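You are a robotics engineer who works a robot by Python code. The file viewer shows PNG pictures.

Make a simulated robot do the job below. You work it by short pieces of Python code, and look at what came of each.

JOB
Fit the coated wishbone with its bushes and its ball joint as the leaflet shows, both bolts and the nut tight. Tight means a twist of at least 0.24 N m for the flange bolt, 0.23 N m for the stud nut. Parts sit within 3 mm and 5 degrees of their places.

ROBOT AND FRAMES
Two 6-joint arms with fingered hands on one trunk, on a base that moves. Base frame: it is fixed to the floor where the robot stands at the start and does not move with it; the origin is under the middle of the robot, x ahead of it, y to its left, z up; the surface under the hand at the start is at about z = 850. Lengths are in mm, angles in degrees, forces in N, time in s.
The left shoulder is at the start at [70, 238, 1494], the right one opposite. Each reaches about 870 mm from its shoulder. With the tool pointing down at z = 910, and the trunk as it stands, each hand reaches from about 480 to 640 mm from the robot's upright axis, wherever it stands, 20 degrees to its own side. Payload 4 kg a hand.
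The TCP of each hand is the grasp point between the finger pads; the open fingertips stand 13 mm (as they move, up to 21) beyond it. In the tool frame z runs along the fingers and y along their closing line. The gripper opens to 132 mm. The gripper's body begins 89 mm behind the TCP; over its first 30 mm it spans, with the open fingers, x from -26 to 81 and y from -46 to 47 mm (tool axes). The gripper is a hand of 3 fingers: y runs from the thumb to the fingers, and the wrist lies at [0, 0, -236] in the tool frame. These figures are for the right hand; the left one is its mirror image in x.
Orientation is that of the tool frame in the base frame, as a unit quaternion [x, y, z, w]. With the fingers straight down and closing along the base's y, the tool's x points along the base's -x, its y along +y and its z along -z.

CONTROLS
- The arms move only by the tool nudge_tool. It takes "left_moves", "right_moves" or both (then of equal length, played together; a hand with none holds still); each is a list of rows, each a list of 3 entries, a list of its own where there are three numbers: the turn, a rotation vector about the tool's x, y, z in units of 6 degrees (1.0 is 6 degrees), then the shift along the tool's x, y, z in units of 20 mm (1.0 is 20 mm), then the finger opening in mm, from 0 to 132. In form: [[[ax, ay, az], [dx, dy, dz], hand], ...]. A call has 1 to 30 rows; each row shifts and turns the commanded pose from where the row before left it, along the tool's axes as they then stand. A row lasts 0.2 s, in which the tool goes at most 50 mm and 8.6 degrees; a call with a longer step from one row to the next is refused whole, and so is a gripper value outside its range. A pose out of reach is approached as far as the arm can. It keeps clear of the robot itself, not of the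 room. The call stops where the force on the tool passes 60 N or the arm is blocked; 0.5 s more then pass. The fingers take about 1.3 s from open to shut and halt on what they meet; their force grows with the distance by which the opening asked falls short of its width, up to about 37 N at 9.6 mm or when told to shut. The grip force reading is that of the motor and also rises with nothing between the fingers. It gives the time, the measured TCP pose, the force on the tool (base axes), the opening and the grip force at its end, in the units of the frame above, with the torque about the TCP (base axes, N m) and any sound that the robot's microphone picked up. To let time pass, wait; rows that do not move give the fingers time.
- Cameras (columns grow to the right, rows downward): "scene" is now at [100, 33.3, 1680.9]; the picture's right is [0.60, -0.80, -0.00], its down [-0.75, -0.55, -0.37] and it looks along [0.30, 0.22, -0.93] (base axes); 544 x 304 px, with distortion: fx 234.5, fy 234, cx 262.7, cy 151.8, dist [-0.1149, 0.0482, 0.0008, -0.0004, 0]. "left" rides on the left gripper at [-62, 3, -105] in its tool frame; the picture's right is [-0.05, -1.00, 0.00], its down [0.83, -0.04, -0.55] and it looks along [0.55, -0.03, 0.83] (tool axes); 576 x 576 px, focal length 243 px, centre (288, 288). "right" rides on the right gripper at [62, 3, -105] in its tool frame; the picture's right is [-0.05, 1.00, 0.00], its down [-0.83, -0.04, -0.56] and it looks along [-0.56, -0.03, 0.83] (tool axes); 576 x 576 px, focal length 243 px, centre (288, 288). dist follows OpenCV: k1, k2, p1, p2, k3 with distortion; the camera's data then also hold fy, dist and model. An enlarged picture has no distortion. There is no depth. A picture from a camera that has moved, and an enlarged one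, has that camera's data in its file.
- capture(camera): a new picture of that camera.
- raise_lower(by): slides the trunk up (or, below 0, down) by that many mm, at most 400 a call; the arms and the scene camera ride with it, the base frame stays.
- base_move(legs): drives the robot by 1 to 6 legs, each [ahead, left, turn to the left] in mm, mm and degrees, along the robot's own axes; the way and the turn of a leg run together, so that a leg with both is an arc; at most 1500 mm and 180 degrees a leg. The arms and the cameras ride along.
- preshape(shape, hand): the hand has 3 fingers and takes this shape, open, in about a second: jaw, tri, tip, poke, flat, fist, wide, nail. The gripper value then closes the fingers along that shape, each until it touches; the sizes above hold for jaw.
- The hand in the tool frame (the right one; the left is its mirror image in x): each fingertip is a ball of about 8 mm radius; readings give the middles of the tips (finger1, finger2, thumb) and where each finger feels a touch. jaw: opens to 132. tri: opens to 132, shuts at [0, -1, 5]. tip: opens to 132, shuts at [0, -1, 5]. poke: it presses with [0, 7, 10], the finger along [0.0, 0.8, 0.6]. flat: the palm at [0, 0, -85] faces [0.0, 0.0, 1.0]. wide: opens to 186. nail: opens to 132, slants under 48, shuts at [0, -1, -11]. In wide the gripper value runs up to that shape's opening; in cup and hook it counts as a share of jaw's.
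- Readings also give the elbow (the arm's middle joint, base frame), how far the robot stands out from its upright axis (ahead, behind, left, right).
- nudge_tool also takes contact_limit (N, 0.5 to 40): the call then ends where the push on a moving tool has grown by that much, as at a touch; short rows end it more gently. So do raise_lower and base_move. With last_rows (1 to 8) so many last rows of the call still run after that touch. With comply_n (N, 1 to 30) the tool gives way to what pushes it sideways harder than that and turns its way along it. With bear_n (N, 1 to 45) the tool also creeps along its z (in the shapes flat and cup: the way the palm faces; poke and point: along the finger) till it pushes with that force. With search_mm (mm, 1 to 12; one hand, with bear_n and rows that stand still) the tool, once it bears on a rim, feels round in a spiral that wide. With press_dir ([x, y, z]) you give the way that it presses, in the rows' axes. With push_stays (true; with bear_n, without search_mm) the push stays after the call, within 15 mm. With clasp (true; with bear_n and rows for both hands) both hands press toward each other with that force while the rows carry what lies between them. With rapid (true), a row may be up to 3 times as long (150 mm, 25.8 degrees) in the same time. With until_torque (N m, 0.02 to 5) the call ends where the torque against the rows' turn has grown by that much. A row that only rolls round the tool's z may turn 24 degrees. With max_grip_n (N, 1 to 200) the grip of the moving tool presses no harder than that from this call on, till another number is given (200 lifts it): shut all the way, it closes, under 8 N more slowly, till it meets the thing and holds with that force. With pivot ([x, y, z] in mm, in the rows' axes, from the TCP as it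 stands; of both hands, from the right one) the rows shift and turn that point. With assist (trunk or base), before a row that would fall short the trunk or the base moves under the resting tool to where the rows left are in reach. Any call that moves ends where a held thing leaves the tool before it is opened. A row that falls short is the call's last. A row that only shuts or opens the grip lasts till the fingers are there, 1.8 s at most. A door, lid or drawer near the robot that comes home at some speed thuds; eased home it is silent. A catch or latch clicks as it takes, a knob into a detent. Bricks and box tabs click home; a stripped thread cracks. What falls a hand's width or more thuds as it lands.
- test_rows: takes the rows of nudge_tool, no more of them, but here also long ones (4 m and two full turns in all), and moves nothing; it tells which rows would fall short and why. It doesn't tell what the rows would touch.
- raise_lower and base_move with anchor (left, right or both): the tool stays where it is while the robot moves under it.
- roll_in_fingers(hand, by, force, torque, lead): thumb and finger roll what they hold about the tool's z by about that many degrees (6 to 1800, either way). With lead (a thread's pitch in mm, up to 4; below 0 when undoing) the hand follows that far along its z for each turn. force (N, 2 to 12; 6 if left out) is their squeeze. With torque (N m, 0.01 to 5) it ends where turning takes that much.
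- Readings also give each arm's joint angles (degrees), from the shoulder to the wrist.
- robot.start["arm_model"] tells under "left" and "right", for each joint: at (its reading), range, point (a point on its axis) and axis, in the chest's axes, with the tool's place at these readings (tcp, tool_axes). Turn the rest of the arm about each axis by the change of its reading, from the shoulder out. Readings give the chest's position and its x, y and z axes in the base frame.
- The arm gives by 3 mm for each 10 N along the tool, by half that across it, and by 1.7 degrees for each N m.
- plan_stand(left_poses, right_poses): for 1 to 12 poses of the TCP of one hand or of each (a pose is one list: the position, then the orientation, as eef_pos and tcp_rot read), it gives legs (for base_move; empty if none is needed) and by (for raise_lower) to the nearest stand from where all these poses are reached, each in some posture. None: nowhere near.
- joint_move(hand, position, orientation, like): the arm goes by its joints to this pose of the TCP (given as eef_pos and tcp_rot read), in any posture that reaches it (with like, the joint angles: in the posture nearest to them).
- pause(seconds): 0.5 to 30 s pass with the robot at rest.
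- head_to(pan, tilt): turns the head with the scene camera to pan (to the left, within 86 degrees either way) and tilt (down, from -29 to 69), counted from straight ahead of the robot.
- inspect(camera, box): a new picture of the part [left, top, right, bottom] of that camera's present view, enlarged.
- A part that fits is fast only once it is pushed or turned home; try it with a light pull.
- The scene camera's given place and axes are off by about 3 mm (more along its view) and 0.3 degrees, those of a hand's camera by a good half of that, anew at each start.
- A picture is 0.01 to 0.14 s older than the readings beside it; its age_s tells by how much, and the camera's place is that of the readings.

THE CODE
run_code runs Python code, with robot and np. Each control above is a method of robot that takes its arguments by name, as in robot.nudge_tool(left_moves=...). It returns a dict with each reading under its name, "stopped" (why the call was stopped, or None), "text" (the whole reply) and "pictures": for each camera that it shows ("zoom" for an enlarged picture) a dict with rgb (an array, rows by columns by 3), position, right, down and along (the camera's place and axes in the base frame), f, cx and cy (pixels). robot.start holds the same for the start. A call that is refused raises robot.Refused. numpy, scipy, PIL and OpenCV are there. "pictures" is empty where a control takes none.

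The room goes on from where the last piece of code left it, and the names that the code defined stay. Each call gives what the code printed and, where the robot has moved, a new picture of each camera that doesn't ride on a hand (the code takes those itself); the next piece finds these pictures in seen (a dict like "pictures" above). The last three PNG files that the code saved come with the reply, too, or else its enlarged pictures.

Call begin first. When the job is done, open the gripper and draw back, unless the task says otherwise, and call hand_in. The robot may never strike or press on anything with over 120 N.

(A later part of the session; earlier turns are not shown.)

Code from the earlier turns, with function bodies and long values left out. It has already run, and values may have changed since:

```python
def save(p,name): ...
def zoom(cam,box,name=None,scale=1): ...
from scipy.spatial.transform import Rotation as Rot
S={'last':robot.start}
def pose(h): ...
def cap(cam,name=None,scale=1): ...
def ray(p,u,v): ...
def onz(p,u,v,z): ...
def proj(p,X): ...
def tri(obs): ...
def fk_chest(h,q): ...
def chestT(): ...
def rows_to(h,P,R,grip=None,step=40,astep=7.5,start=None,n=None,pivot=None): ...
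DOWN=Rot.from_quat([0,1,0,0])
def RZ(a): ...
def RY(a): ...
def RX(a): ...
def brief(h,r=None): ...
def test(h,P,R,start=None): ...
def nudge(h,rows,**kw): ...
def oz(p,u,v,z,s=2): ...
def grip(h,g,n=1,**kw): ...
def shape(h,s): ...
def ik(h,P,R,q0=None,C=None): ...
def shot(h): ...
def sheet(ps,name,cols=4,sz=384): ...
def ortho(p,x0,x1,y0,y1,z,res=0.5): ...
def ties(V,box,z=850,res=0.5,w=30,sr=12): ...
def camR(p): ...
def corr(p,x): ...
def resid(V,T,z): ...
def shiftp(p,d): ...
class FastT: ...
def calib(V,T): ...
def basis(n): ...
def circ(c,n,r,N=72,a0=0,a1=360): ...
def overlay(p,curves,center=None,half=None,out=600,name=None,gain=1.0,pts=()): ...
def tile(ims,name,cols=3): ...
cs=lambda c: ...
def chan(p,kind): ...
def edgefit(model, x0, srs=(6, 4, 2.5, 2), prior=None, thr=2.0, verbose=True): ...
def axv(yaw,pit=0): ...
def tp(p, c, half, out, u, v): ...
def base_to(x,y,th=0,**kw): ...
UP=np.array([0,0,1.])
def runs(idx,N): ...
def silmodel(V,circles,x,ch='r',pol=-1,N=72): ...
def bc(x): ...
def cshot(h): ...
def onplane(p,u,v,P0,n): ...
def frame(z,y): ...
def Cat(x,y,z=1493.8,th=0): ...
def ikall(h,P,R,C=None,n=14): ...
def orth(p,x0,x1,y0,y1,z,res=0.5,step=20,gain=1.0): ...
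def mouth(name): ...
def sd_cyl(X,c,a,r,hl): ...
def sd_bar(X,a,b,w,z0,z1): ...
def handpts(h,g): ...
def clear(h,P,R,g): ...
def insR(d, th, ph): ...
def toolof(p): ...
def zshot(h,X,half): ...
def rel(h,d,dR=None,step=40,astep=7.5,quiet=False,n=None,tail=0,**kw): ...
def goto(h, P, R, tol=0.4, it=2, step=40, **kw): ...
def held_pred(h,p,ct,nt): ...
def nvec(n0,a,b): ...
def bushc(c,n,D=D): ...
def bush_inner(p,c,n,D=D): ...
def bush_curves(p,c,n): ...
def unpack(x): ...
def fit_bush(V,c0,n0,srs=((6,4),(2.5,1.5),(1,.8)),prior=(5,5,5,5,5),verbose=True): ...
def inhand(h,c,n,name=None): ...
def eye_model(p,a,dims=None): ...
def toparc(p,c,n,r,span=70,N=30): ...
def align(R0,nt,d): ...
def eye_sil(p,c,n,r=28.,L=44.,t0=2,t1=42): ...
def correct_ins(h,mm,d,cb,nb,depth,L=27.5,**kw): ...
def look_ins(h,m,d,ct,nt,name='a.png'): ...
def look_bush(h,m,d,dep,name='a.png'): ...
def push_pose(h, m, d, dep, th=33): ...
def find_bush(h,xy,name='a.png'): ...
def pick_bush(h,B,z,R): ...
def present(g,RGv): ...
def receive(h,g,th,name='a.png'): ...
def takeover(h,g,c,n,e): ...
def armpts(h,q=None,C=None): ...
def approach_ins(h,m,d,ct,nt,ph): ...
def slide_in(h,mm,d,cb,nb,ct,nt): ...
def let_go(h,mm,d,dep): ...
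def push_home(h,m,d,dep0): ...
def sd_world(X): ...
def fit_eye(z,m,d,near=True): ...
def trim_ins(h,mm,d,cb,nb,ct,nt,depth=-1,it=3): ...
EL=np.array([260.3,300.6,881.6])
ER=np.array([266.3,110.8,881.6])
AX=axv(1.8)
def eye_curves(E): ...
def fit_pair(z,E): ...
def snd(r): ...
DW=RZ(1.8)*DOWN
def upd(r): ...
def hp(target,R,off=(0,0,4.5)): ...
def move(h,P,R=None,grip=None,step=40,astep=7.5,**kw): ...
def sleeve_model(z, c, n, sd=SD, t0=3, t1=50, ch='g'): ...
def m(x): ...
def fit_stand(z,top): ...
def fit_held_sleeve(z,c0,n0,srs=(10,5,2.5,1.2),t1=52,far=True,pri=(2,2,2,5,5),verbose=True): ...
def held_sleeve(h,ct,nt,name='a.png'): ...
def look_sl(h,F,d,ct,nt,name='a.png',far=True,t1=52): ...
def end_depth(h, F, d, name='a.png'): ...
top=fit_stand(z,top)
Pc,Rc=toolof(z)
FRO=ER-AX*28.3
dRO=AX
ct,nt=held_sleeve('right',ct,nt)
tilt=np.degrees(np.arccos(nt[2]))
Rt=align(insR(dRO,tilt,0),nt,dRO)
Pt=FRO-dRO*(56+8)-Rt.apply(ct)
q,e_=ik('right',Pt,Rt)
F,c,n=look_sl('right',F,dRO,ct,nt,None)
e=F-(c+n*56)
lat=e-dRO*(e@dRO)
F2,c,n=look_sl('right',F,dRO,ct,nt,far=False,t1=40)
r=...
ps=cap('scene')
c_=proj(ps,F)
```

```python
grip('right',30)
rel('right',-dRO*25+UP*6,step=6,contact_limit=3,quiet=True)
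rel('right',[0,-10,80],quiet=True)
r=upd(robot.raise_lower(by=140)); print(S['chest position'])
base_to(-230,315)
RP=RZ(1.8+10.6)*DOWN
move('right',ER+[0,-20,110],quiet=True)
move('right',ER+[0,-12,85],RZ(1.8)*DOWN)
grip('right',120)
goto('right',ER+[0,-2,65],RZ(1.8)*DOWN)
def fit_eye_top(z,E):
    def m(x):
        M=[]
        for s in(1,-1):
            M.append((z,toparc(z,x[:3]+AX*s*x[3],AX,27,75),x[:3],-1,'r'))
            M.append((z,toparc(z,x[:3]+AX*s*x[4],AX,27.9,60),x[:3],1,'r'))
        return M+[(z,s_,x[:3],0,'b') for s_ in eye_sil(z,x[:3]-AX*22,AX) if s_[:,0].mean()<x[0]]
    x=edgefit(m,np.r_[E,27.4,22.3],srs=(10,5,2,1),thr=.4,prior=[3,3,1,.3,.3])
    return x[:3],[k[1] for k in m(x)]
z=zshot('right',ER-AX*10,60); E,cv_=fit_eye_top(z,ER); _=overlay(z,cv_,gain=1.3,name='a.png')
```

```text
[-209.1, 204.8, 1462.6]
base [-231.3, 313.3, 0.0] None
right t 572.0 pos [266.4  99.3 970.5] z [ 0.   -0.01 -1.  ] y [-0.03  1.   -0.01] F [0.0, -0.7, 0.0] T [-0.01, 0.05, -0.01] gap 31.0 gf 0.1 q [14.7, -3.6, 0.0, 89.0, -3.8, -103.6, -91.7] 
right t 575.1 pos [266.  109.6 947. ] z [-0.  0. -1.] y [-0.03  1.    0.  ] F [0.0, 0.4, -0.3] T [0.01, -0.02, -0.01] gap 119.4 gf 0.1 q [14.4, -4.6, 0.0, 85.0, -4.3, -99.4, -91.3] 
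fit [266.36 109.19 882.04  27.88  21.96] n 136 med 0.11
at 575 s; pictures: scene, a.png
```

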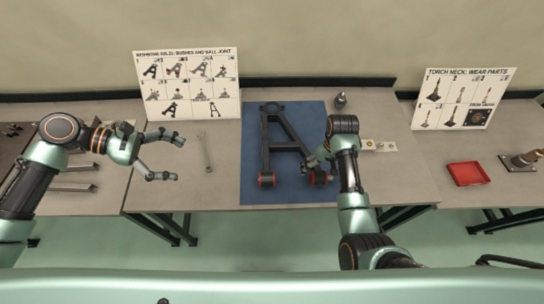

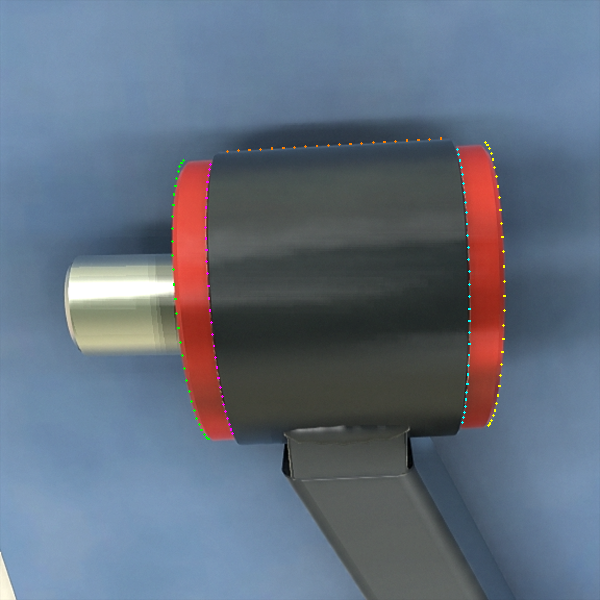

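```python
ER=E.copy()
Pc,Rc=toolof(z)
r=rel('right',E+[0,0,4.3]-Pc,step=12,contact_limit=4)
for g in(90,75,66):
    grip('right',g,max_grip_n=5); print(g,S['right_finger_gap'],S['right_grip_force'],S.get('right_touch'),S['right_ft_force'])
z=zshot('right',ER,60); E,cv_=fit_eye_top(z,ER); Pc,Rc=toolof(z); tips=Pc+Rc.apply(S['right_fingertips']); print(tips-E)
_=overlay(z,cv_+[tips],gain=1.3,name='a.png',out=500)
```

```text
right t 577.9 pos [265.  107.4 886.2] z [-0.  0. -1.] y [-0.03  1.    0.  ] F [0.3, 1.5, -0.3] T [-0.01, -0.03, -0.02] gap 119.4 gf 0.0 q [14.8, -3.7, 0.0, 73.4, -3.4, -88.3, -90.6] 
90 87.8 0.1 None [0.0, 0.4, 0.0]
75 69.4 0.0 None [-0.2, -0.2, 0.1]
66 65.7 0.0 None [0.1, -0.3, 0.3]
fit [265.63 109.1  882.75  27.67  21.82] n 126 med 0.13
[[-12.32  38.53  -0.5 ]
 [ 11.67  39.34  -1.23]
 [  1.73 -43.69  -0.38]]
at 582 s; pictures: scene, a.png
```

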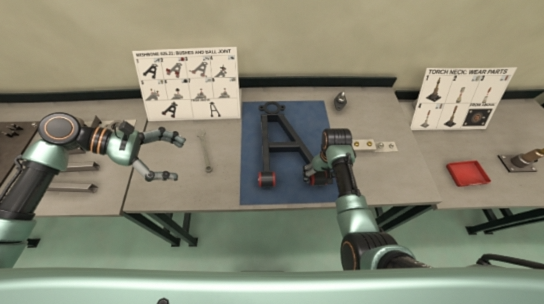

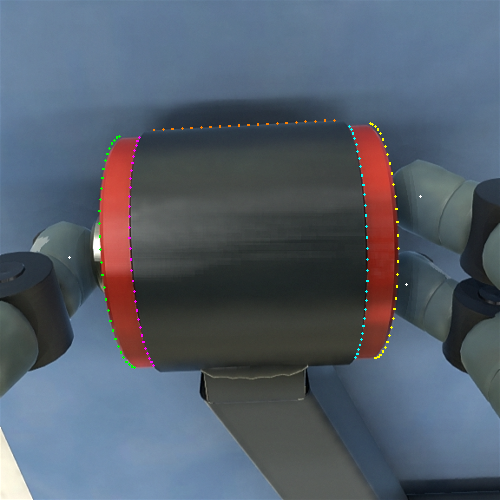

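```python
grip('right',80)
MID=np.array([-6,-0.4,4.5])
def to_pinch(h,E,Rw,mid):
    z=zshot(h,E,60); E,cv_=fit_eye_top(z,E); Pc,Rc=toolof(z)
    return rel(h,E-Rw.apply(mid)-Pc,Rw*Rc.inv(),step=4,astep=3,contact_limit=4)
to_pinch('right',E,RP,MID)
z=zshot('right',ER,60); E,cv_=fit_eye_top(z,ER); Pc,Rc=toolof(z); print(Pc+Rc.apply(MID)-E)
for f in(4,8,14):
    r=grip('right',0,max_grip_n=f); r=upd(robot.pause(seconds=0.5)); print(f,S['right_finger_gap'],S['right_grip_force'],S.get('right_touch'),S['right_mean force'])
z=zshot('right',ER,60); E,cv_=fit_eye_top(z,ER); Pc,Rc=toolof(z); tips=Pc+Rc.apply(S['right_fingertips']); print(tips-E)
_=overlay(z,cv_+[tips],gain=1.3,name='a.png',out=500)
```

```text
fit [265.58 109.13 882.93  27.62  21.79] n 125 med 0.12
right t 583.6 pos [259.8 109.2 885.5] z [ 0.  0. -1.] y [-0.22  0.98 -0.  ] F [0.4, 0.9, 0.4] T [0.01, -0.02, -0.01] gap 77.9 gf 0.1 q [13.3, -4.1, 0.0, 75.7, -4.0, -88.8, -101.5] 
fit [265.5  110.1  881.83  27.69  21.86] n 129 med 0.14
[-0.49  0.85  0.23]
4 52.0 4.0 [[13.3, 30.5, 5.8], [-10.0, 24.4, 1.9], [-2.8, -30.9, -0.6]] [-0.46, 2.42, 0.17]
8 50.2 8.2 [[12.9, 30.6, 5.4], [-10.5, 24.1, 3.0], [-1.3, -30.7, -1.2]] [-0.17, 3.5, -0.44]
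14 48.8 14.5 [[13.3, 29.4, 5.5], [-10.5, 25.2, 3.2], [-0.7, -31.0, -2.4]] [0.27, 4.9, -0.24]
fit [265.6  109.22 882.19  27.73  21.89] n 130 med 0.2
[[-26.34  33.38  -1.29]
 [ -0.79  30.8   -1.36]
 [  1.52 -30.95  -0.87]]
at 589 s; pictures: scene, a.png
```

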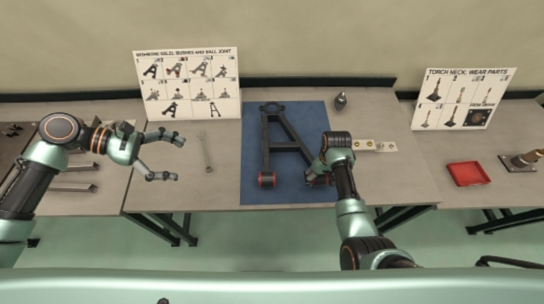

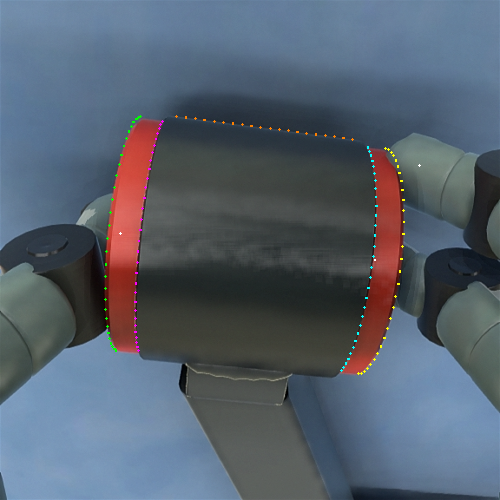

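```python
grip('right',0,max_grip_n=4); grip('right',84)
rel('right',[0,0,70],step=20,quiet=True)
move('right',ER+[0,-68,62],insR(AX,33,0))
def end_view(h,F,d,name):
    z=zshot(h,F,33)
    m1=lambda x:[(z,toparc(z,x+d*6.4,d,27,60,30),x,-1,'r'),(z,circ(x+d*1,d,27,72),x,-1,'r')]
    x=edgefit(m1,np.array(F),srs=(12,6),thr=.5,prior=[3,3,1],verbose=False)
    m2=lambda x:[(z,circ(x,d,26,72),x,0,'R'),(z,toparc(z,x+d*1,d,27,70),x,0,'R'),(z,circ(x,d,11.4,48),x,0,'R')]
    x=edgefit(m2,x,srs=(3,1.5,1),thr=.3,prior=[2,2,2],verbose=False)
    z2=zshot(h,x,20)
    # flush outline, and ticks on the near edge of the bore for -3..3 mm (inside positive)
    ticks=[toparc(z2,x+d*t,d,6.55,12,5) for t in(-3,-2,-1,1,2,3)]
    overlay(z2,[circ(x,d,8.7,60),circ(x,d,6.55,48),circ(x,d,11.4,60),np.vstack(ticks)],x,15,gain=1.5,name=name,out=450); return x
end_view('right',ER-AX*28.6,AX,'a.png')
```

```text
right t 596.3 pos [266.6  41.6 945.8] z [-0.02  0.84 -0.54] y [1.   0.03 0.  ] F [0.4, 0.5, -0.3] T [0.04, -0.03, -0.05] gap 83.1 gf 0.0 q [30.6, 23.0, 0.0, 32.5, 72.7, -94.8, -32.0]
at 596 s; pictures: scene, a.png
```

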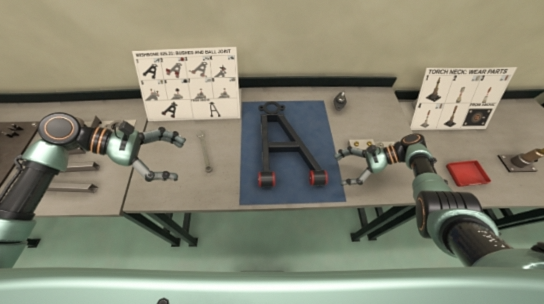

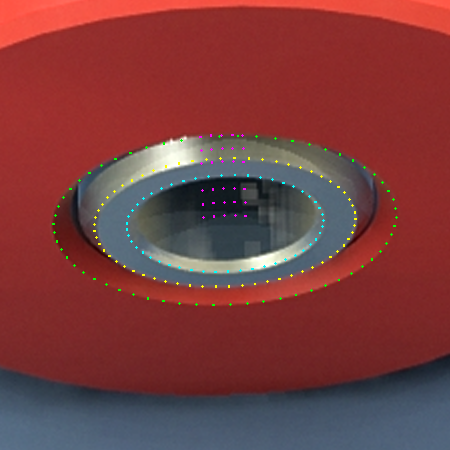

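```python
move('right',[280,20,1030],insR(AX,33,0),quiet=True)
base_to(-230,100)
move('left',EL+[0,20,110],quiet=True)
move('left',EL+[0,5,85],DW)
grip('left',84)
goto('left',EL+[0,0,65],DW)
z=zshot('left',EL,60); E,cv_=fit_eye_top(z,EL); Pc,Rc=toolof(z)
r=rel('left',E-RP.apply(MID)+UP*12-Pc,RP*Rc.inv(),step=12,contact_limit=4)
to_pinch('left',E,RP,MID)
z=zshot('left',EL,60); E,cv_=fit_eye_top(z,E); Pc,Rc=toolof(z); e=Pc+Rc.apply(MID)-E; print(e)
if np.linalg.norm(e)>0.9: rel('left',-e*0.9,quiet=True)
for f in(4,8,14):
    r=grip('left',0,max_grip_n=f); r=upd(robot.pause(seconds=0.5)); print(f,S['left_finger_gap'],S['left_grip_force'],S.get('left_touch'),S['left_mean force'])
z=zshot('left',EL,60); E,cv_=fit_eye_top(z,E); Pc,Rc=toolof(z); tips=Pc+Rc.apply(S['left_fingertips']); print(tips-E)
grip('left',84)
rel('left',[0,0,70],step=20,quiet=True)
move('left',EL+[0,68,62],insR(-AX,33,0))
end_view('left',EL+AX*28.6,-AX,'a.png')
```

```text
base [-231.7, 108.0, -0.3] None
left t 605.1 pos [260.4 302.9 967.2] z [ 0. -0. -1.] y [-0.03  1.   -0.  ] F [0.0, -0.2, -0.4] T [0.01, -0.03, -0.01] gap 79.6 gf 0.0 q [13.4, -6.3, 0.0, 89.9, -6.3, -102.9, 91.8] 
left t 608.1 pos [258.9 302.2 944.5] z [-0.   -0.01 -1.  ] y [-0.03  1.   -0.01] F [-0.4, 0.2, 0.0] T [-0.04, 0.02, 0.03] gap 83.2 gf 0.1 q [13.0, -6.1, 0.0, 86.6, -5.7, -99.6, 92.3] 
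fit [260.92 299.7  882.16  27.86  21.93] n 134 med 0.09
left t 610.5 pos [254.7 298.9 895.8] z [-0. -0. -1.] y [-0.21  0.98  0.  ] F [0.6, 0.8, 0.5] T [0.05, 0.02, 0.0] gap 83.2 gf 0.2 q [11.9, -6.0, 0.0, 79.1, -5.9, -91.0, 103.7] 
fit [261.4  300.55 881.26  27.58  21.77] n 128 med 0.15
left t 611.6 pos [255.1 299.4 887.2] z [ 0.  0. -1.] y [-0.21  0.98  0.  ] F [-0.1, 0.4, 0.4] T [0.02, -0.01, -0.01] gap 83.2 gf 0.0 q [12.2, -5.9, 0.0, 77.1, -5.8, -89.3, 103.9] 
fit [261.25 300.71 881.69  27.77  21.93] n 133 med 0.15
[0.85 0.45 1.96]
4 53.6 4.4 [[-8.9, 21.1, 6.7], [13.5, 28.5, 5.0], [-2.2, -34.9, -1.2]] [-0.12, 3.49, -0.09]
8 49.9 7.9 [[-9.9, 21.2, 5.4], [12.8, 27.6, 4.7], [-1.8, -34.3, -0.8]] [-0.7, 4.43, -0.12]
14 47.9 13.6 [[-9.4, 21.1, 5.5], [12.9, 26.9, 4.6], [-1.6, -33.4, -0.9]] [-0.56, 5.5, 0.07]
fit [261.27 299.83 881.86  27.73  21.87] n 126 med 0.15
[[ -0.28  28.42  -1.51]
 [-25.29  32.43  -0.85]
 [  1.24 -34.49  -0.33]]
left t 624.8 pos [258.6 369.  943.2] z [ 0.03 -0.84 -0.55] y [ 1.    0.04 -0.01] F [-0.6, -0.2, 0.0] T [-0.01, 0.05, 0.02] gap 83.7 gf 0.1 q [21.3, 23.6, 0.0, 46.7, 77.5, -91.5, -23.4]
at 625 s; pictures: scene, a.png
```

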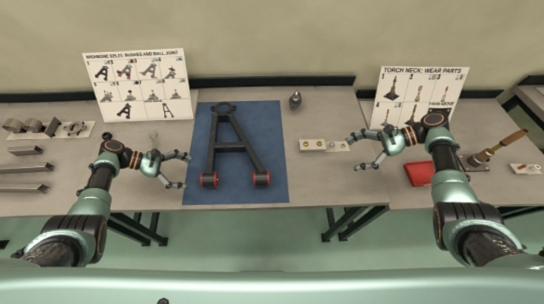

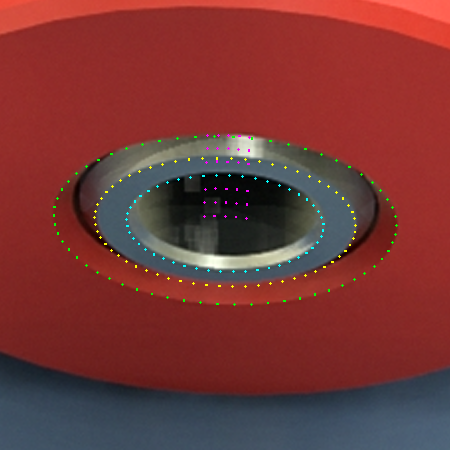

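```python
move('left',[262,350,1020],insR(-AX,35,0),quiet=True)
move('left',[300,320,1010],RY(-15)*DOWN)
move('right',[290,-110,1030],insR(AX,33,0),quiet=True)
move('right',[300,-130,1010],RY(-15)*DOWN)
grip('left',100); grip('right',100)
base_to(30,80)
RING=np.array([588,277,900.]); BJ=np.array([648,-43,865.])
VRg=[]
for P,R in(([575,285,985],DOWN),([590,290,980],RZ(-90)*DOWN),([590,285,980],RZ(-175)*DOWN)):
    move('left',P,R,quiet=True); upd(robot.pause(seconds=.5))
    VRg.append(zshot('left',RING,62))
tile([overlay(z,[],gain=1.4,out=520) for z in VRg],'a.png')
```

```text
left t 628.8 pos [ 298.1  319.4 1010.4] z [ 0.26 -0.   -0.97] y [ 0.  1. -0.] F [-0.2, 0.2, 0.0] T [-0.01, 0.03, -0.01] gap 83.7 gf 0.1 q [10.4, -4.2, 0.0, 100.5, -4.1, -95.4, 89.5] 
right t 634.2 pos [ 299.2 -127.  1011.3] z [ 0.25 -0.   -0.97] y [-0.  1. -0.] F [0.9, -0.1, 0.3] T [-0.02, 0.01, -0.02] gap 83.1 gf 0.1 q [11.4, -1.0, 0.0, 99.7, -1.2, -96.3, -90.4] 
base [30.3, 80.8, 0.3] None
at 647 s; pictures: scene, a.png
```

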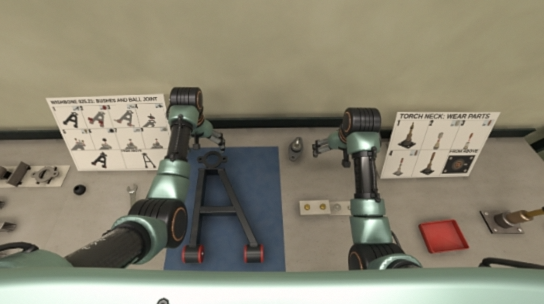

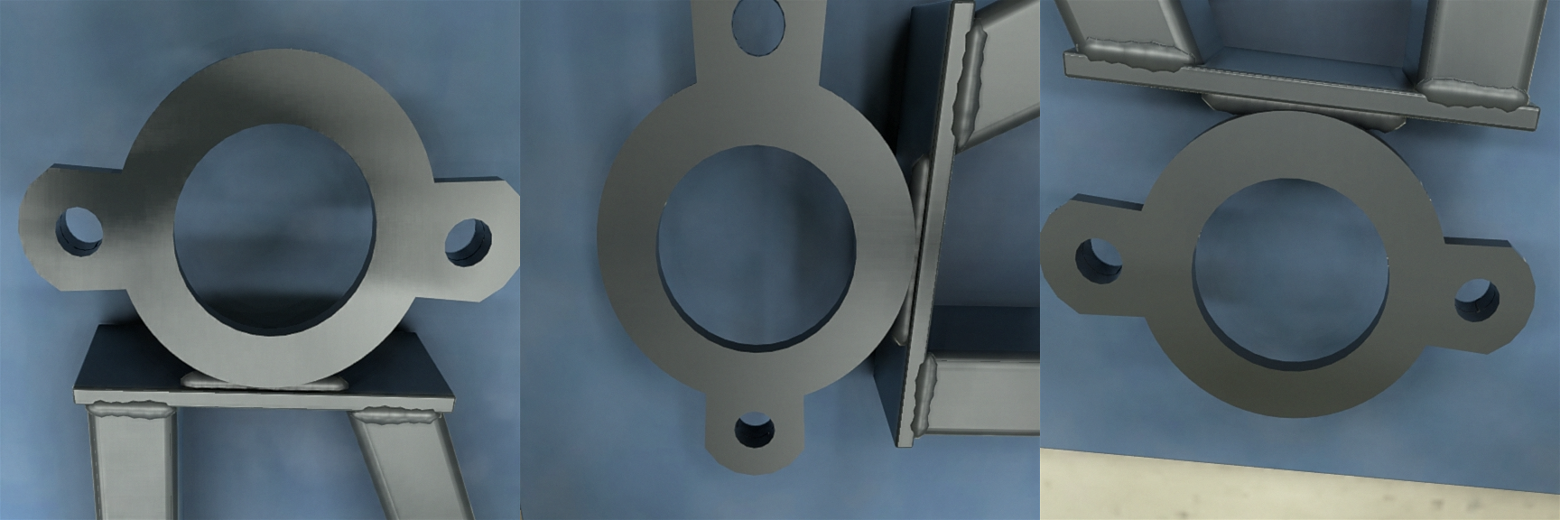

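```python
def ip(p,u,v,out=520):
    k=p['rgb'].shape[0]/out; return (p,u*k,v*k)
hL,e1=tri([ip(VRg[0],79,231),ip(VRg[1],755-520,429),ip(VRg[2],1476-1040,300)])
hR,e2=tri([ip(VRg[0],468,243),ip(VRg[1],758-520,26),ip(VRg[2],1098-1040,261)])
print(hL,e1,hR,e2,np.linalg.norm(hL-hR))
def ring_c(x):
    c=x[:3]; a=axv(x[3]); return [(c,UP,x[4]),(c,UP,x[5]),(c+a*x[6],UP,x[7]),(c-a*x[6],UP,x[7])]
def ring_model(V):
    def m(x):
        cs=ring_c(x[:8]); M=[]
        for i,p in enumerate(V):
            o=x[8+3*i:11+3*i] if len(x)>8 else 0
            M+=[(p,circ(cs[0][0]+o,UP,x[4],60),cs[0][0],0,'R'),(p,circ(cs[1][0]+o,UP,x[5],30,-60,60),cs[0][0],0,'R')]+[(p,circ(c+o,UP,r,30),c,1,'R') for c,_,r in cs[2:]]
        return M
    return m
c=(hL+hR)/2
x=edgefit(ring_model(VRg),np.r_[c,1.8,23,37.5,np.linalg.norm(hL-hR)/2,5.3,np.zeros(9)],srs=(8,4,2,1),thr=.5,prior=np.r_[5,5,5,2,2,2,2,1,np.full(9,.5)])
XR=x[:8].copy()
tile([overlay(z,[k[1] for k in ring_model(VRg)(x)[4*i:4*i+4]],gain=1.4,out=400) for i,z in enumerate(VRg)],'a.png')
move('left',[470,330,1020],RY(-15)*RZ(-90)*DOWN,quiet=True)
base_to(60,170)
VB=[]
for P,R in(([635,-43,985],DOWN),([640,-50,980],RZ(-90)*DOWN),([620,-50,985],RZ(-175)*DOWN)):
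    move('right',P,R,quiet=True); upd(robot.pause(seconds=.5))
    VB.append(zshot('right',BJ+UP*15,62))
tile([overlay(z,[],gain=1.2,out=520) for z in VB],'b.png')
```

```text
[592.3  320.76 900.82] [0.9365490831899319, 0.6269136017810453, 0.49545712029291616] [594.97 229.96 901.35] [0.839122931436906, 0.8983219793898106, 0.5905230645459237] 90.83889014152561
fit [593.51 275.37 901.47   1.69  23.65  37.35  45.44   5.44   0.28  -0.98  -0.45   0.27   0.7   -0.05  -0.55   0.29   0.51] n 448 med 0.07
base [63.9, 169.2, 0.1] None
at 660 s; pictures: scene, a.png, b.png
```

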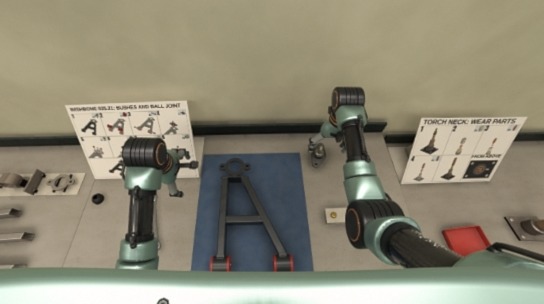

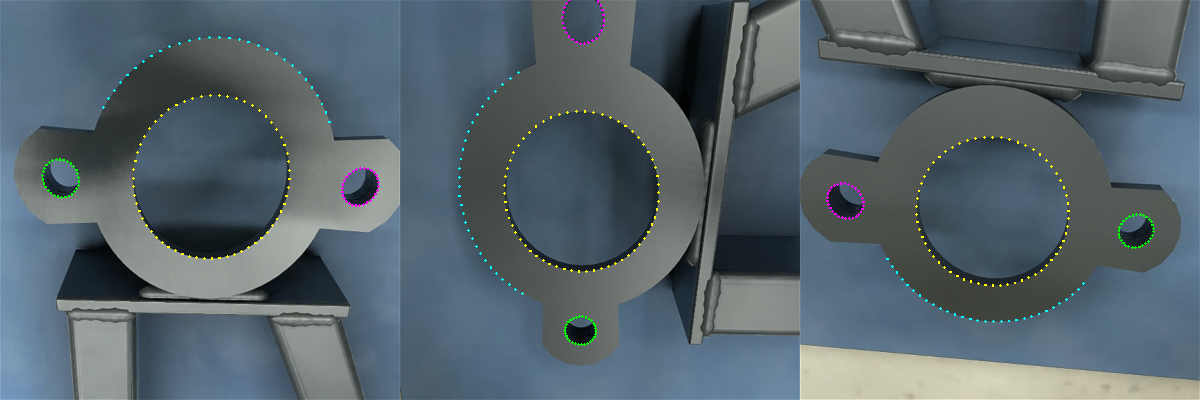

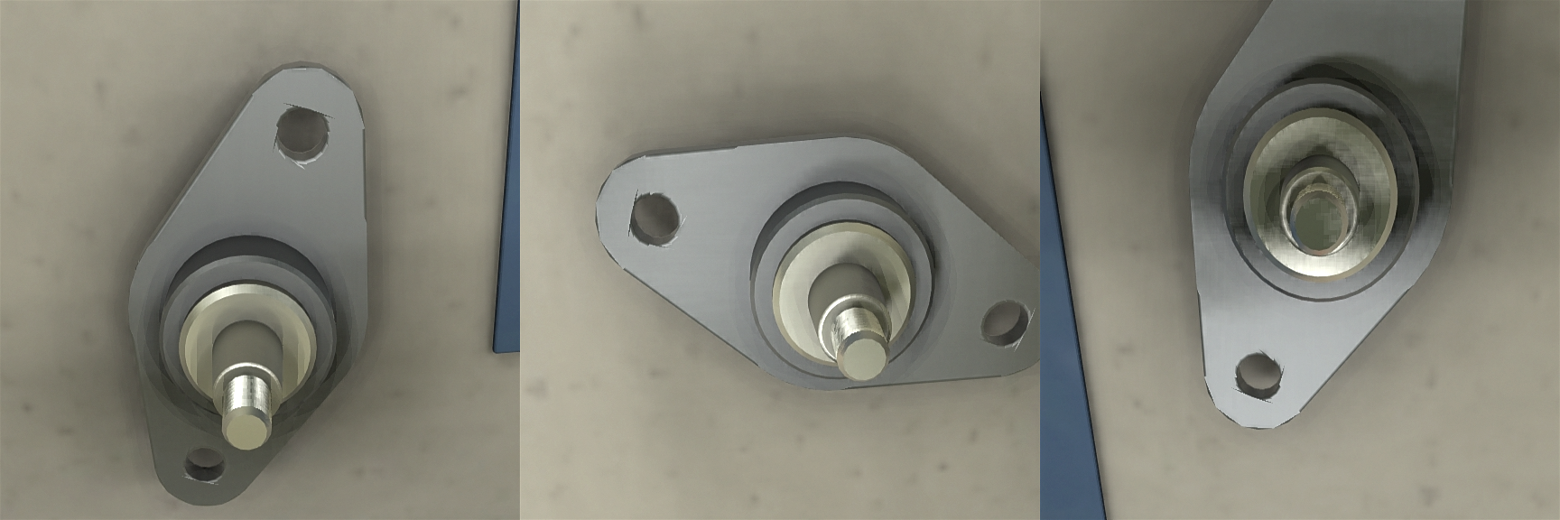

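```python
h1,e1=tri([ip(VB[0],302,134),ip(VB[1],656-520,217),ip(VB[2],1258-1040,375)])
h2,e2=tri([ip(VB[0],204,465),ip(VB[1],1005-520,323)])
st,e3=tri([ip(VB[0],246,429),ip(VB[1],862-520,358),ip(VB[2],1320-1040,222)])
print(h1,e1,h2,e2,np.linalg.norm(h1-h2),st,e3)
move('right',[560,-50,960],RY(-50)*RZ(-180)*DOWN,quiet=True)
move('right',[560,-50,930],RY(-25)*DOWN,quiet=True) if False else None
zs=zshot('right',BJ+UP*20,62)
ps=cap('scene'); 
_=overlay(zs,[np.array([h1,h2,st])],gain=1.2,name='a.png',out=500)
zL=zshot('left',BJ+UP*20,62); _=overlay(zL,[np.array([h1,h2,st])],BJ+UP*20,62,gain=1.2,name='b.png',out=500)
```

```text
[619.84 -32.57 878.44] [0.40253368633700637, 0.6854086255078213, 0.3765533092123279] [703.03 -60.81 882.31] [0.5948692580200715, 0.594869258020263] 87.9400745541921 [662.26 -47.51 935.74] [0.6086084729079891, 1.0418135089495686, 0.7648736427504251]
Traceback (most recent call last):
  File "code105", line 11, in <module>
    zL=zshot('left',BJ+UP*20,62); _=overlay(zL,[np.array([h1,h2,st])],BJ+UP*20,62,gain=1.2,name='b.png',out=500)
  File "code27", line 13, in zshot
    z=dict(robot.inspect(camera=h,box=box)['pictures']['zoom']); z['tcp']=pose(h); z['hand']=h
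           ~~~~~~~~~~~~~^^^^^^^^^^^^^^^^^^
Refused: the box must be [left, top, right, bottom]
at 662 s; pictures: scene, a.png
```

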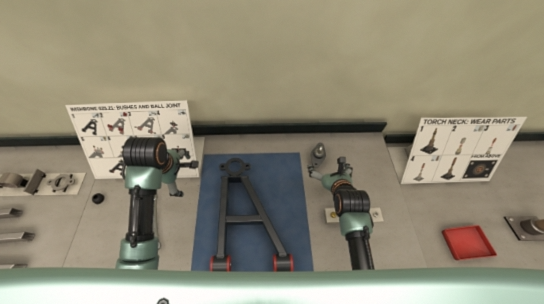

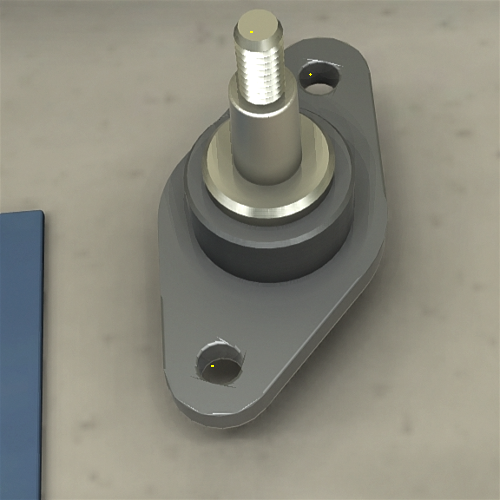

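```python
VB4=VB+[zs]
def ip2(u,v): return ip(zs,u,v,500)
h1,e1=tri([ip(VB[0],302,134),ip(VB[1],656-520,217),ip(VB[2],1258-1040,375),ip2(218,362)])
h2,e2=tri([ip(VB[0],204,465),ip(VB[1],1005-520,323),ip2(320,78)])
st,e3=tri([ip(VB[0],246,429),ip(VB[1],862-520,358),ip(VB[2],1320-1040,222),ip2(258,24)])
pt,e4=tri([ip(VB[0],247,352),ip(VB[1],843-520,297),ip(VB[2],1320-1040,193),ip2(267,158)])
ct_,e5=tri([ip(VB[0],247,342),ip(VB[1],841-520,283),ip(VB[2],1322-1040,190),ip2(269,175)])
sh,e6=tri([ip(VB[0],247,395),ip(VB[1],853-520,327),ip(VB[2],1320-1040,208),ip2(263,90)])
print(h1,h2,np.linalg.norm(h1-h2),'\nstud',st,'plate',pt,'collar',ct_,'shoulder',sh)
def bj_c(x):
    c=np.r_[x[:2],0]; a=RZ(x[2]).apply([1,0,0])
    return [(c+a*45.4+UP*x[3],x[4]),(c-a*45.4+UP*x[3],x[4]),(c+UP*x[5],x[6]),(c+UP*x[7],x[8]),(c+UP*x[9],x[10]),(c+UP*x[11],x[12])]
def bjm(x):
    M=[]
    for i,p in enumerate(VB4):
        o=x[13+3*i:16+3*i]
        M+=[(p,circ(c+o,UP,r,36),c+o,0,'g') for c,r in bj_c(x)]
    return M
a_=h2-h1
x=np.r_[(h1+h2)[:2]/2,np.degrees(np.arctan2(a_[1],a_[0])),(h1[2]+h2[2])/2,5.6,ct_[2],18.5,pt[2],13.6,sh[2],6.6,st[2],4.2,np.zeros(12)]
x=edgefit(bjm,x,srs=(6,3,1.5,1),thr=.6,prior=np.r_[2,2,2,np.tile([2,1],5),np.full(12,.7)])
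XB=x[:13].copy(); M=bjm(x)
tile([overlay(z,[k[1] for k in M[6*i:6*i+6]],gain=1.2,out=480) for i,z in enumerate(VB4)],'a.png',2)
```

```text
[620.02 -32.91 879.09] [704.29 -62.1  879.54] 89.18531518442846 
stud [662.3  -47.79 936.58] plate [662.89 -47.63 898.55] collar [663.18 -47.5  891.78] shoulder [662.71 -47.67 919.89]
fit [662.69 -47.83 -18.79 876.76   5.89 891.73  20.69 895.3   14.98 920.25   7.11 934.14   4.95   0.63   0.83   0.28  -1.09  -0.1   -0.8   -0.57   0.16
  -0.39   1.1   -0.93  -0.06] n 700 med 0.24
at 662 s; pictures: a.png
```

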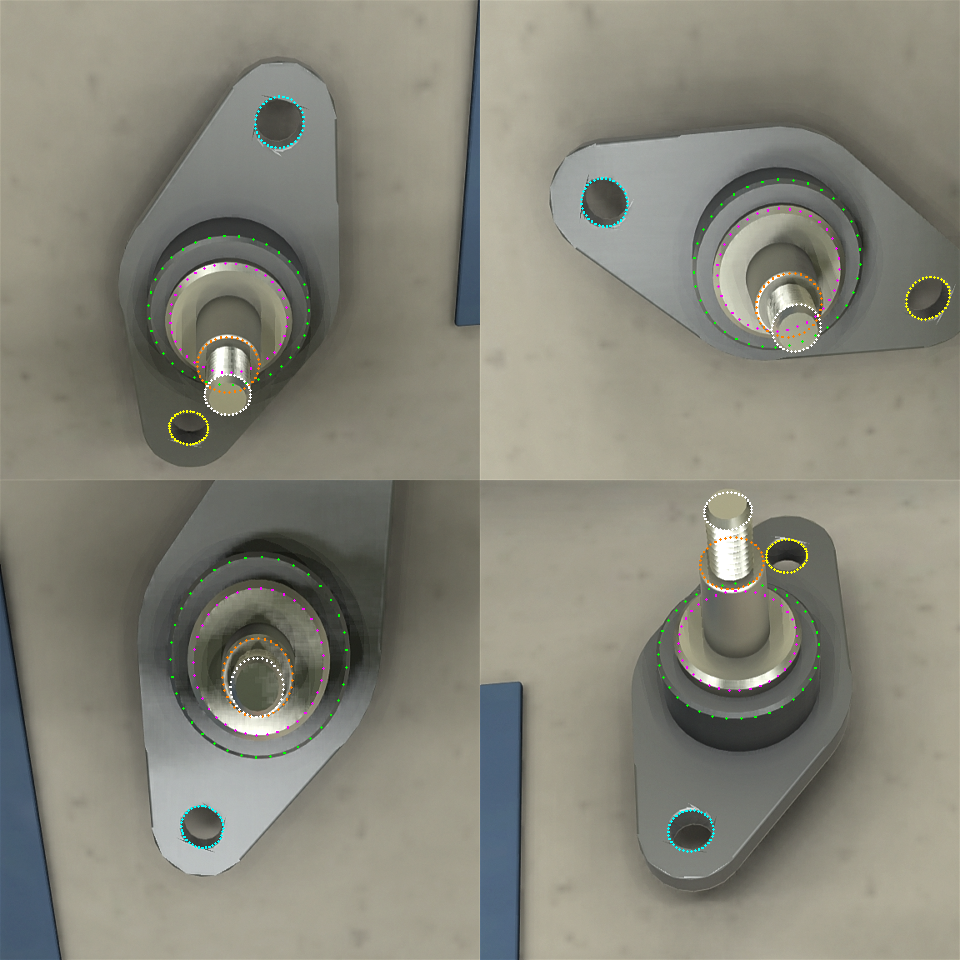

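```python
bx,by,_=S['robot x, y, heading']
move('left',[bx+370,by+230,1060],insR(-AX,35,0))
RB_=RZ(XB[2])*DOWN
BJc=np.r_[XB[:2],888.5]
move('right',[600,-50,985],RY(-15)*RZ(-90)*DOWN,quiet=True)
move('right',BJc+[0,0,85],RB_,quiet=True)
grip('right',66)
goto('right',BJc+[0,0,45],RB_)
def bj_pts(c,R,far=False):
    # c: centre of the flange's top face; R: its frame
    a=R.apply([1,0,0]); n=R.apply([0,0,1]); z0=XB[3]
    L=[(c+a*45.4,XB[4]),(c-a*45.4,XB[4]),(c+n*(XB[5]-z0),XB[6]),(c+n*(XB[7]-z0),XB[8]),(c+n*(XB[9]-z0),XB[10]),(c+n*(XB[11]-z0),XB[12])]
    return [(circ(k,n,r,36),k) for k,r in L]
def fit_bj(z,c0,R0,pri=(3,3,1,.5,.5,2),use=range(6),srs=(6,3,1.5,1)):
    Rx=lambda x:Rot.from_rotvec(np.radians(x[3:6]))*R0
    m=lambda x:[(z,pts,k,0,'g') for i,(pts,k) in enumerate(bj_pts(x[:3],Rx(x))) if i in use]
    x=edgefit(m,np.r_[c0,0,0,0],srs=srs,thr=.6,prior=pri)
    return x[:3],Rx(x),[k[1] for k in m(x)]
cB=np.r_[XB[:2],XB[3]]; RBj=RZ(XB[2])
z=zshot('right',cB+UP*15,66); cB,RBj,cv_=fit_bj(z,cB,RBj); _=overlay(z,cv_,name='a.png',gain=1.2,out=500)
```

```text
left t 663.8 pos [ 434.1  398.8 1060.4] z [ 0.03 -0.82 -0.57] y [1.   0.03 0.  ] F [-0.3, -0.8, -0.4] T [0.0, -0.04, 0.02] gap 98.7 gf 0.1 q [-11.6, 41.9, 0.0, 104.1, 95.7, -80.2, 5.5] 
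right t 674.5 pos [662.3 -49.  932.4] z [-0. -0. -1.] y [ 0.32  0.95 -0.  ] F [0.8, -0.1, -0.4] T [0.01, -0.03, 0.02] gap 67.3 gf 0.1 q [36.9, -1.5, 0.0, 48.6, -1.3, -85.5, -70.2] 
fit [662.09 -46.1  876.82   0.07   0.05  -0.1 ] n 163 med 0.27
at 674 s; pictures: scene, a.png
```

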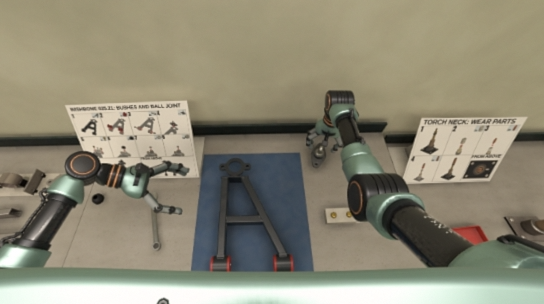

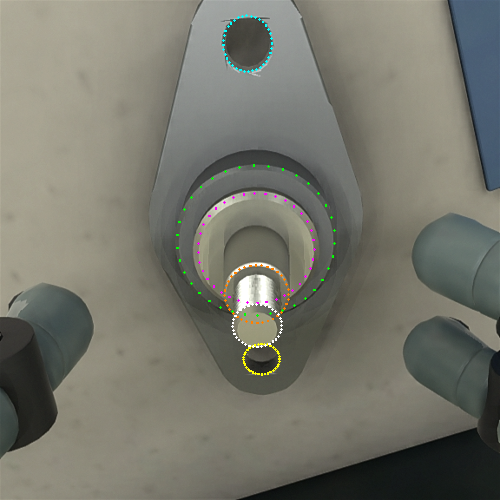

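```python
Pc,Rc=toolof(z)
r=rel('right',np.r_[cB[:2],cB[2]+11.2]-Rc.apply([0,0.9,4.5])-Pc,step=12,contact_limit=4)
grip('right',0,max_grip_n=6); print(S['right_finger_gap'],S.get('right_touch'))
grip('right',0,max_grip_n=25); upd(robot.pause(seconds=0.5)); print(S['right_finger_gap'],S.get('right_touch'),S['right_mean force'])
rel('right',[0,0,30],step=8); upd(robot.pause(seconds=0.5)); print(S['right_mean force'])
z=zshot('right',cB+UP*45,66); cB2,RBj2,cv_=fit_bj(z,cB+UP*30,RBj,pri=(3,3,2,2,2,3)); _=overlay(z,cv_,name='a.png',gain=1.2,out=500)
Pc,Rc=toolof(z); bj_ct=Rc.inv().apply(cB2-Pc); bj_Rt=Rc.inv()*RBj2; print(bj_ct,bj_Rt.as_euler('xyz',degrees=True))
```

```text
right t 676.4 pos [662.7 -48.7 893.2] z [-0. -0. -1.] y [ 0.32  0.95 -0.  ] F [0.0, 0.4, -0.2] T [-0.01, -0.02, 0.03] gap 67.3 gf 0.0 q [40.3, -1.5, 0.0, 35.4, -1.3, -75.6, -69.9] 
33.9 [[9.4, 19.7, 5.8], [-8.2, 19.6, 4.5], [0.6, -19.9, 3.5]]
32.7 [[10.3, 20.4, 5.2], [-10.8, 19.5, 5.4], [0.1, -18.8, 4.1]] [-0.81, -0.75, 0.08]
right t 680.9 pos [662.8 -49.2 923.9] z [-0. -0. -1.] y [ 0.32  0.95 -0.  ] F [-0.2, -0.8, -5.9] T [0.01, -0.01, 0.0] gap 32.7 gf 25.5 q [37.0, -1.6, 0.0, 46.7, -1.4, -83.7, -70.1] 
[-0.22, 0.19, -6.65]
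fit [661.72 -47.6  907.2   -0.78   0.2   -0.2 ] n 132 med 0.26
[ 0.74  1.03 15.5 ] [ 179.4     0.08 -179.66]
at 681 s; pictures: scene, a.png
```

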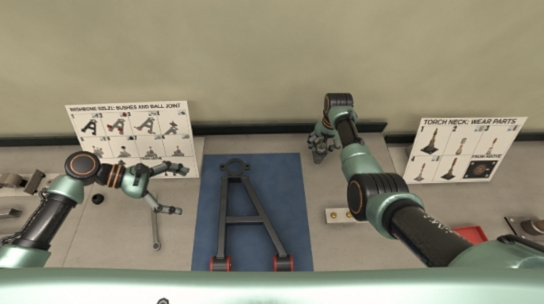

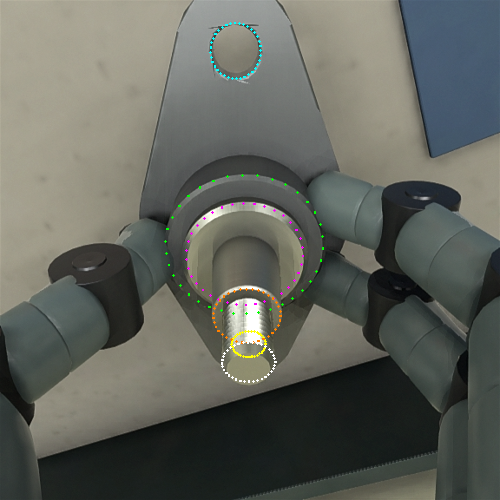

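```python
RC=XR[:3].copy(); RYAW=XR[3]
Rbj_t=RZ(RYAW-90)
Rt=Rbj_t*bj_Rt.inv()
move('right',[620,-50,990],step=25)
move('right',[600,-45,990],Rt,astep=6)
base_to(50,480)
def bj_target(zbot): return np.r_[RC[:2],zbot+26.5]-Rt.apply(bj_ct)
goto('right',bj_target(RC[2]+25),Rt,step=20)
z=zshot('right',RC+UP*15,75)
cs=ring_c(XR); _=overlay(z,[circ(*k,48) for k in cs],name='a.png',gain=1.3,out=700)
```

```text
right t 682.6 pos [619.4 -49.2 989.7] z [ 0. -0. -1.] y [ 0.32  0.95 -0.  ] F [-1.1, -0.3, -6.7] T [-0.05, 0.0, 0.03] gap 32.7 gf 25.0 q [26.5, -2.0, 0.0, 75.7, -1.9, -102.2, -70.8] 
right t 685.4 pos [600.7 -44.  988.2] z [ 0.  0. -1.] y [1.   0.03 0.  ] F [-0.2, 0.2, -5.7] T [-0.02, 0.01, 0.01] gap 33.1 gf 25.0 q [22.8, -2.7, 0.0, 81.3, -2.3, -103.8, -1.2] 
base [44.4, 476.9, -0.1] None
right t 690.6 pos [592.2 276.2 968.6] z [ 0.01  0.   -1.  ] y [1.   0.04 0.01] F [0.1, -0.3, -6.3] T [0.01, 0.03, 0.01] gap 33.1 gf 24.9 q [22.7, -4.6, 0.0, 77.2, -4.1, -98.9, -1.2]
at 691 s; pictures: scene, a.png
```

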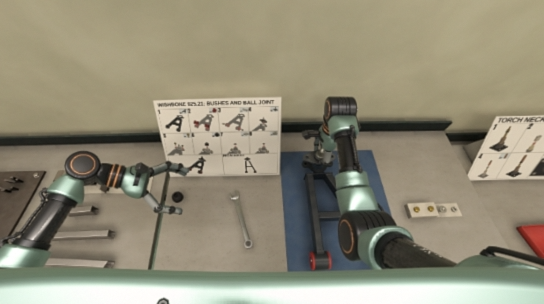

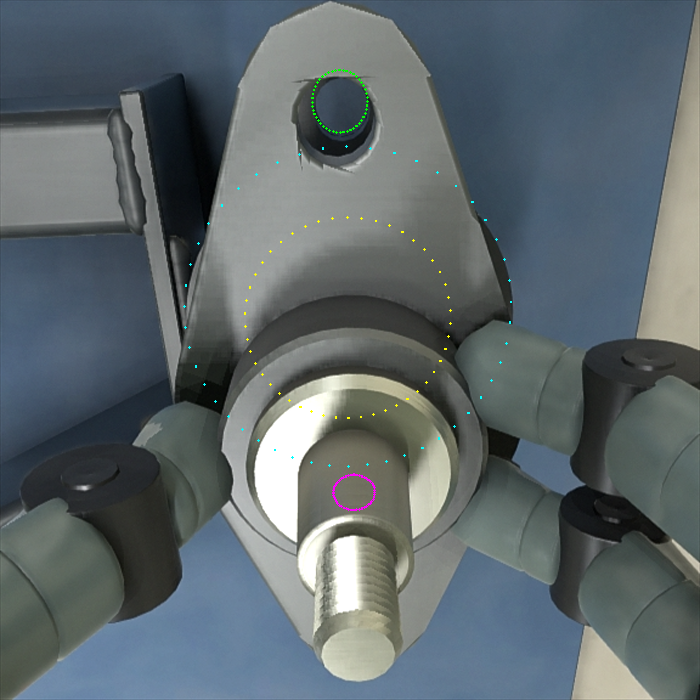

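```python
def bj_err(name=None):
    z=zshot('right',RC+UP*15,75); Pc,Rc=toolof(z)
    c,R,cv_=fit_bj(z,Pc+Rc.apply(bj_ct),Rc*bj_Rt,pri=(1,1,.5,.5,.5,1),use=(1,2,3,4,5),srs=(3,1.5,1))
    a=axv(RYAW); hl=RC+a*45.44
    m=lambda x:[(z,circ(hl+np.r_[x,0],UP,5.44,24,170,370),hl,0,'B'),(z,circ(RC+np.r_[x,0],UP,37.35,20,-12,20),RC,0,'b')]
    o=edgefit(m,[0,0],srs=(4,2,1),thr=.4,prior=[.7,.7],verbose=False)
    bot=c-R.apply([0,0,26.5]); e=bot-(RC+np.r_[o,0])
    print('ring off',o,'spigot end rel. ring',e,'tilt/yaw',np.degrees((R*Rbj_t.inv()).as_rotvec()))
    if name: overlay(z,cv_+[k[1] for k in m(o)],name=name,gain=1.3,out=600)
    return e,R
e,R=bj_err()
rel('right',[-e[0],-e[1],-(e[2]-4)],Rbj_t*R.inv(),step=6,contact_limit=3)
e,R=bj_err('a.png')
```

```text
fit [593.03 277.16 952.48  -0.48  -0.08   0.45] n 122 med 0.23
ring off [ 0.54 -1.53] spigot end rel. ring [-0.89  3.14 24.51] tilt/yaw [-0.4  -0.31  0.82]
right t 692.0 pos [591.9 272.8 945.7] z [ 0.01  0.01 -1.  ] y [1.   0.02 0.01] F [0.8, 0.0, -6.2] T [0.0, 0.0, 0.02] gap 33.1 gf 24.8 q [22.8, -3.8, 0.0, 73.4, -2.9, -95.4, -0.1] 
fit [594.22 273.77 931.34  -0.52  -0.01   0.45] n 117 med 0.27
ring off [ 1.19 -1.07] spigot end rel. ring [-0.47 -0.57  3.37] tilt/yaw [-0.08 -0.02 -0.2 ]
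at 692 s; pictures: scene, a.png
```

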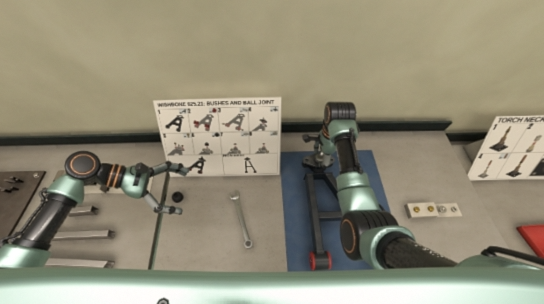

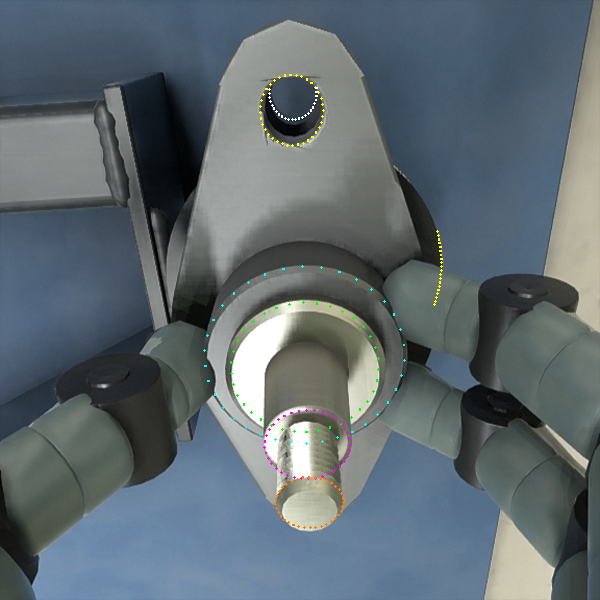

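```python
rel('right',[0.4,0.8,-1],contact_limit=3,quiet=True)
r=rel('right',[0,0,-26],step=1.5,contact_limit=4)
upd(robot.pause(seconds=0.5)); print(S['right_mean force'],S['right_ft_torque'])
z=zshot('right',RC+UP*15,75); Pc,Rc=toolof(z); print(Pc+Rc.apply(bj_ct)-RC); _=overlay(z,[],name='a.png',gain=1.3,out=600)
```

```text
right t 694.1 pos [592.3 272.9 942.7] z [ 0.01  0.01 -1.  ] y [1.   0.02 0.01] F [-0.1, -1.3, -5.0] T [-0.03, 0.04, -0.02] gap 33.1 gf 24.6 q [23.1, -3.8, 0.0, 72.3, -2.9, -94.6, -0.1] STOP:stopped in row 5 (right hand): the force on the tool changed by as much as was asked; the commanded pose now lies on the row's line, as far along as the tool got
[-0.59, -1.26, -4.85] [0.0, 0.0, 0.01]
[ 1.44 -1.42 26.85]
at 695 s; pictures: scene, a.png
```

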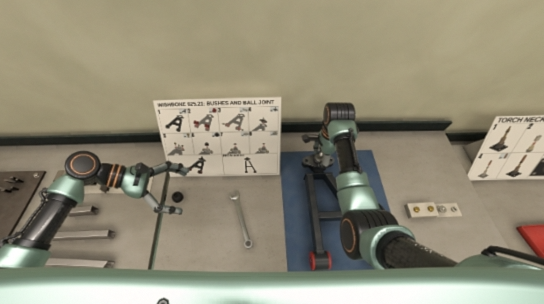

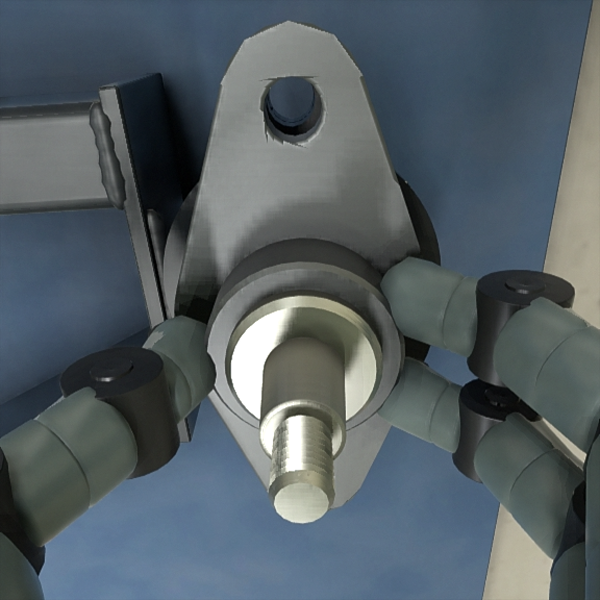

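```python
rel('right',[-0.3,-0.9,0],quiet=True); upd(robot.pause(seconds=0.5)); print(S['right_mean force'])
r=rel('right',[0,0,-22],step=1.5,contact_limit=4)
upd(robot.pause(seconds=0.5)); print(S['right_mean force'],S['right_ft_torque'])
z=zshot('right',RC+UP*15,75); Pc,Rc=toolof(z); print(Pc+Rc.apply(bj_ct)-RC); _=overlay(z,[],name='a.png',gain=1.3,out=600)
```

```text
[-0.05, -0.08, -6.14]
right t 698.9 pos [593.  273.  926.3] z [ 0.01  0.01 -1.  ] y [1.   0.03 0.01] F [0.2, 0.1, -5.6] T [0.01, 0.06, 0.04] gap 33.0 gf 25.2 q [23.3, -3.5, 0.0, 68.9, -2.7, -91.6, 0.0] STOP:stopped in row 14 (right hand): the force on the tool changed by as much as was asked; the commanded pose now lies on the row's line, as far along as the tool got
[-0.39, 0.24, -5.04] [0.04, 0.06, 0.01]
[ 1.92 -1.94  9.61]
at 699 s; pictures: scene, a.png
```

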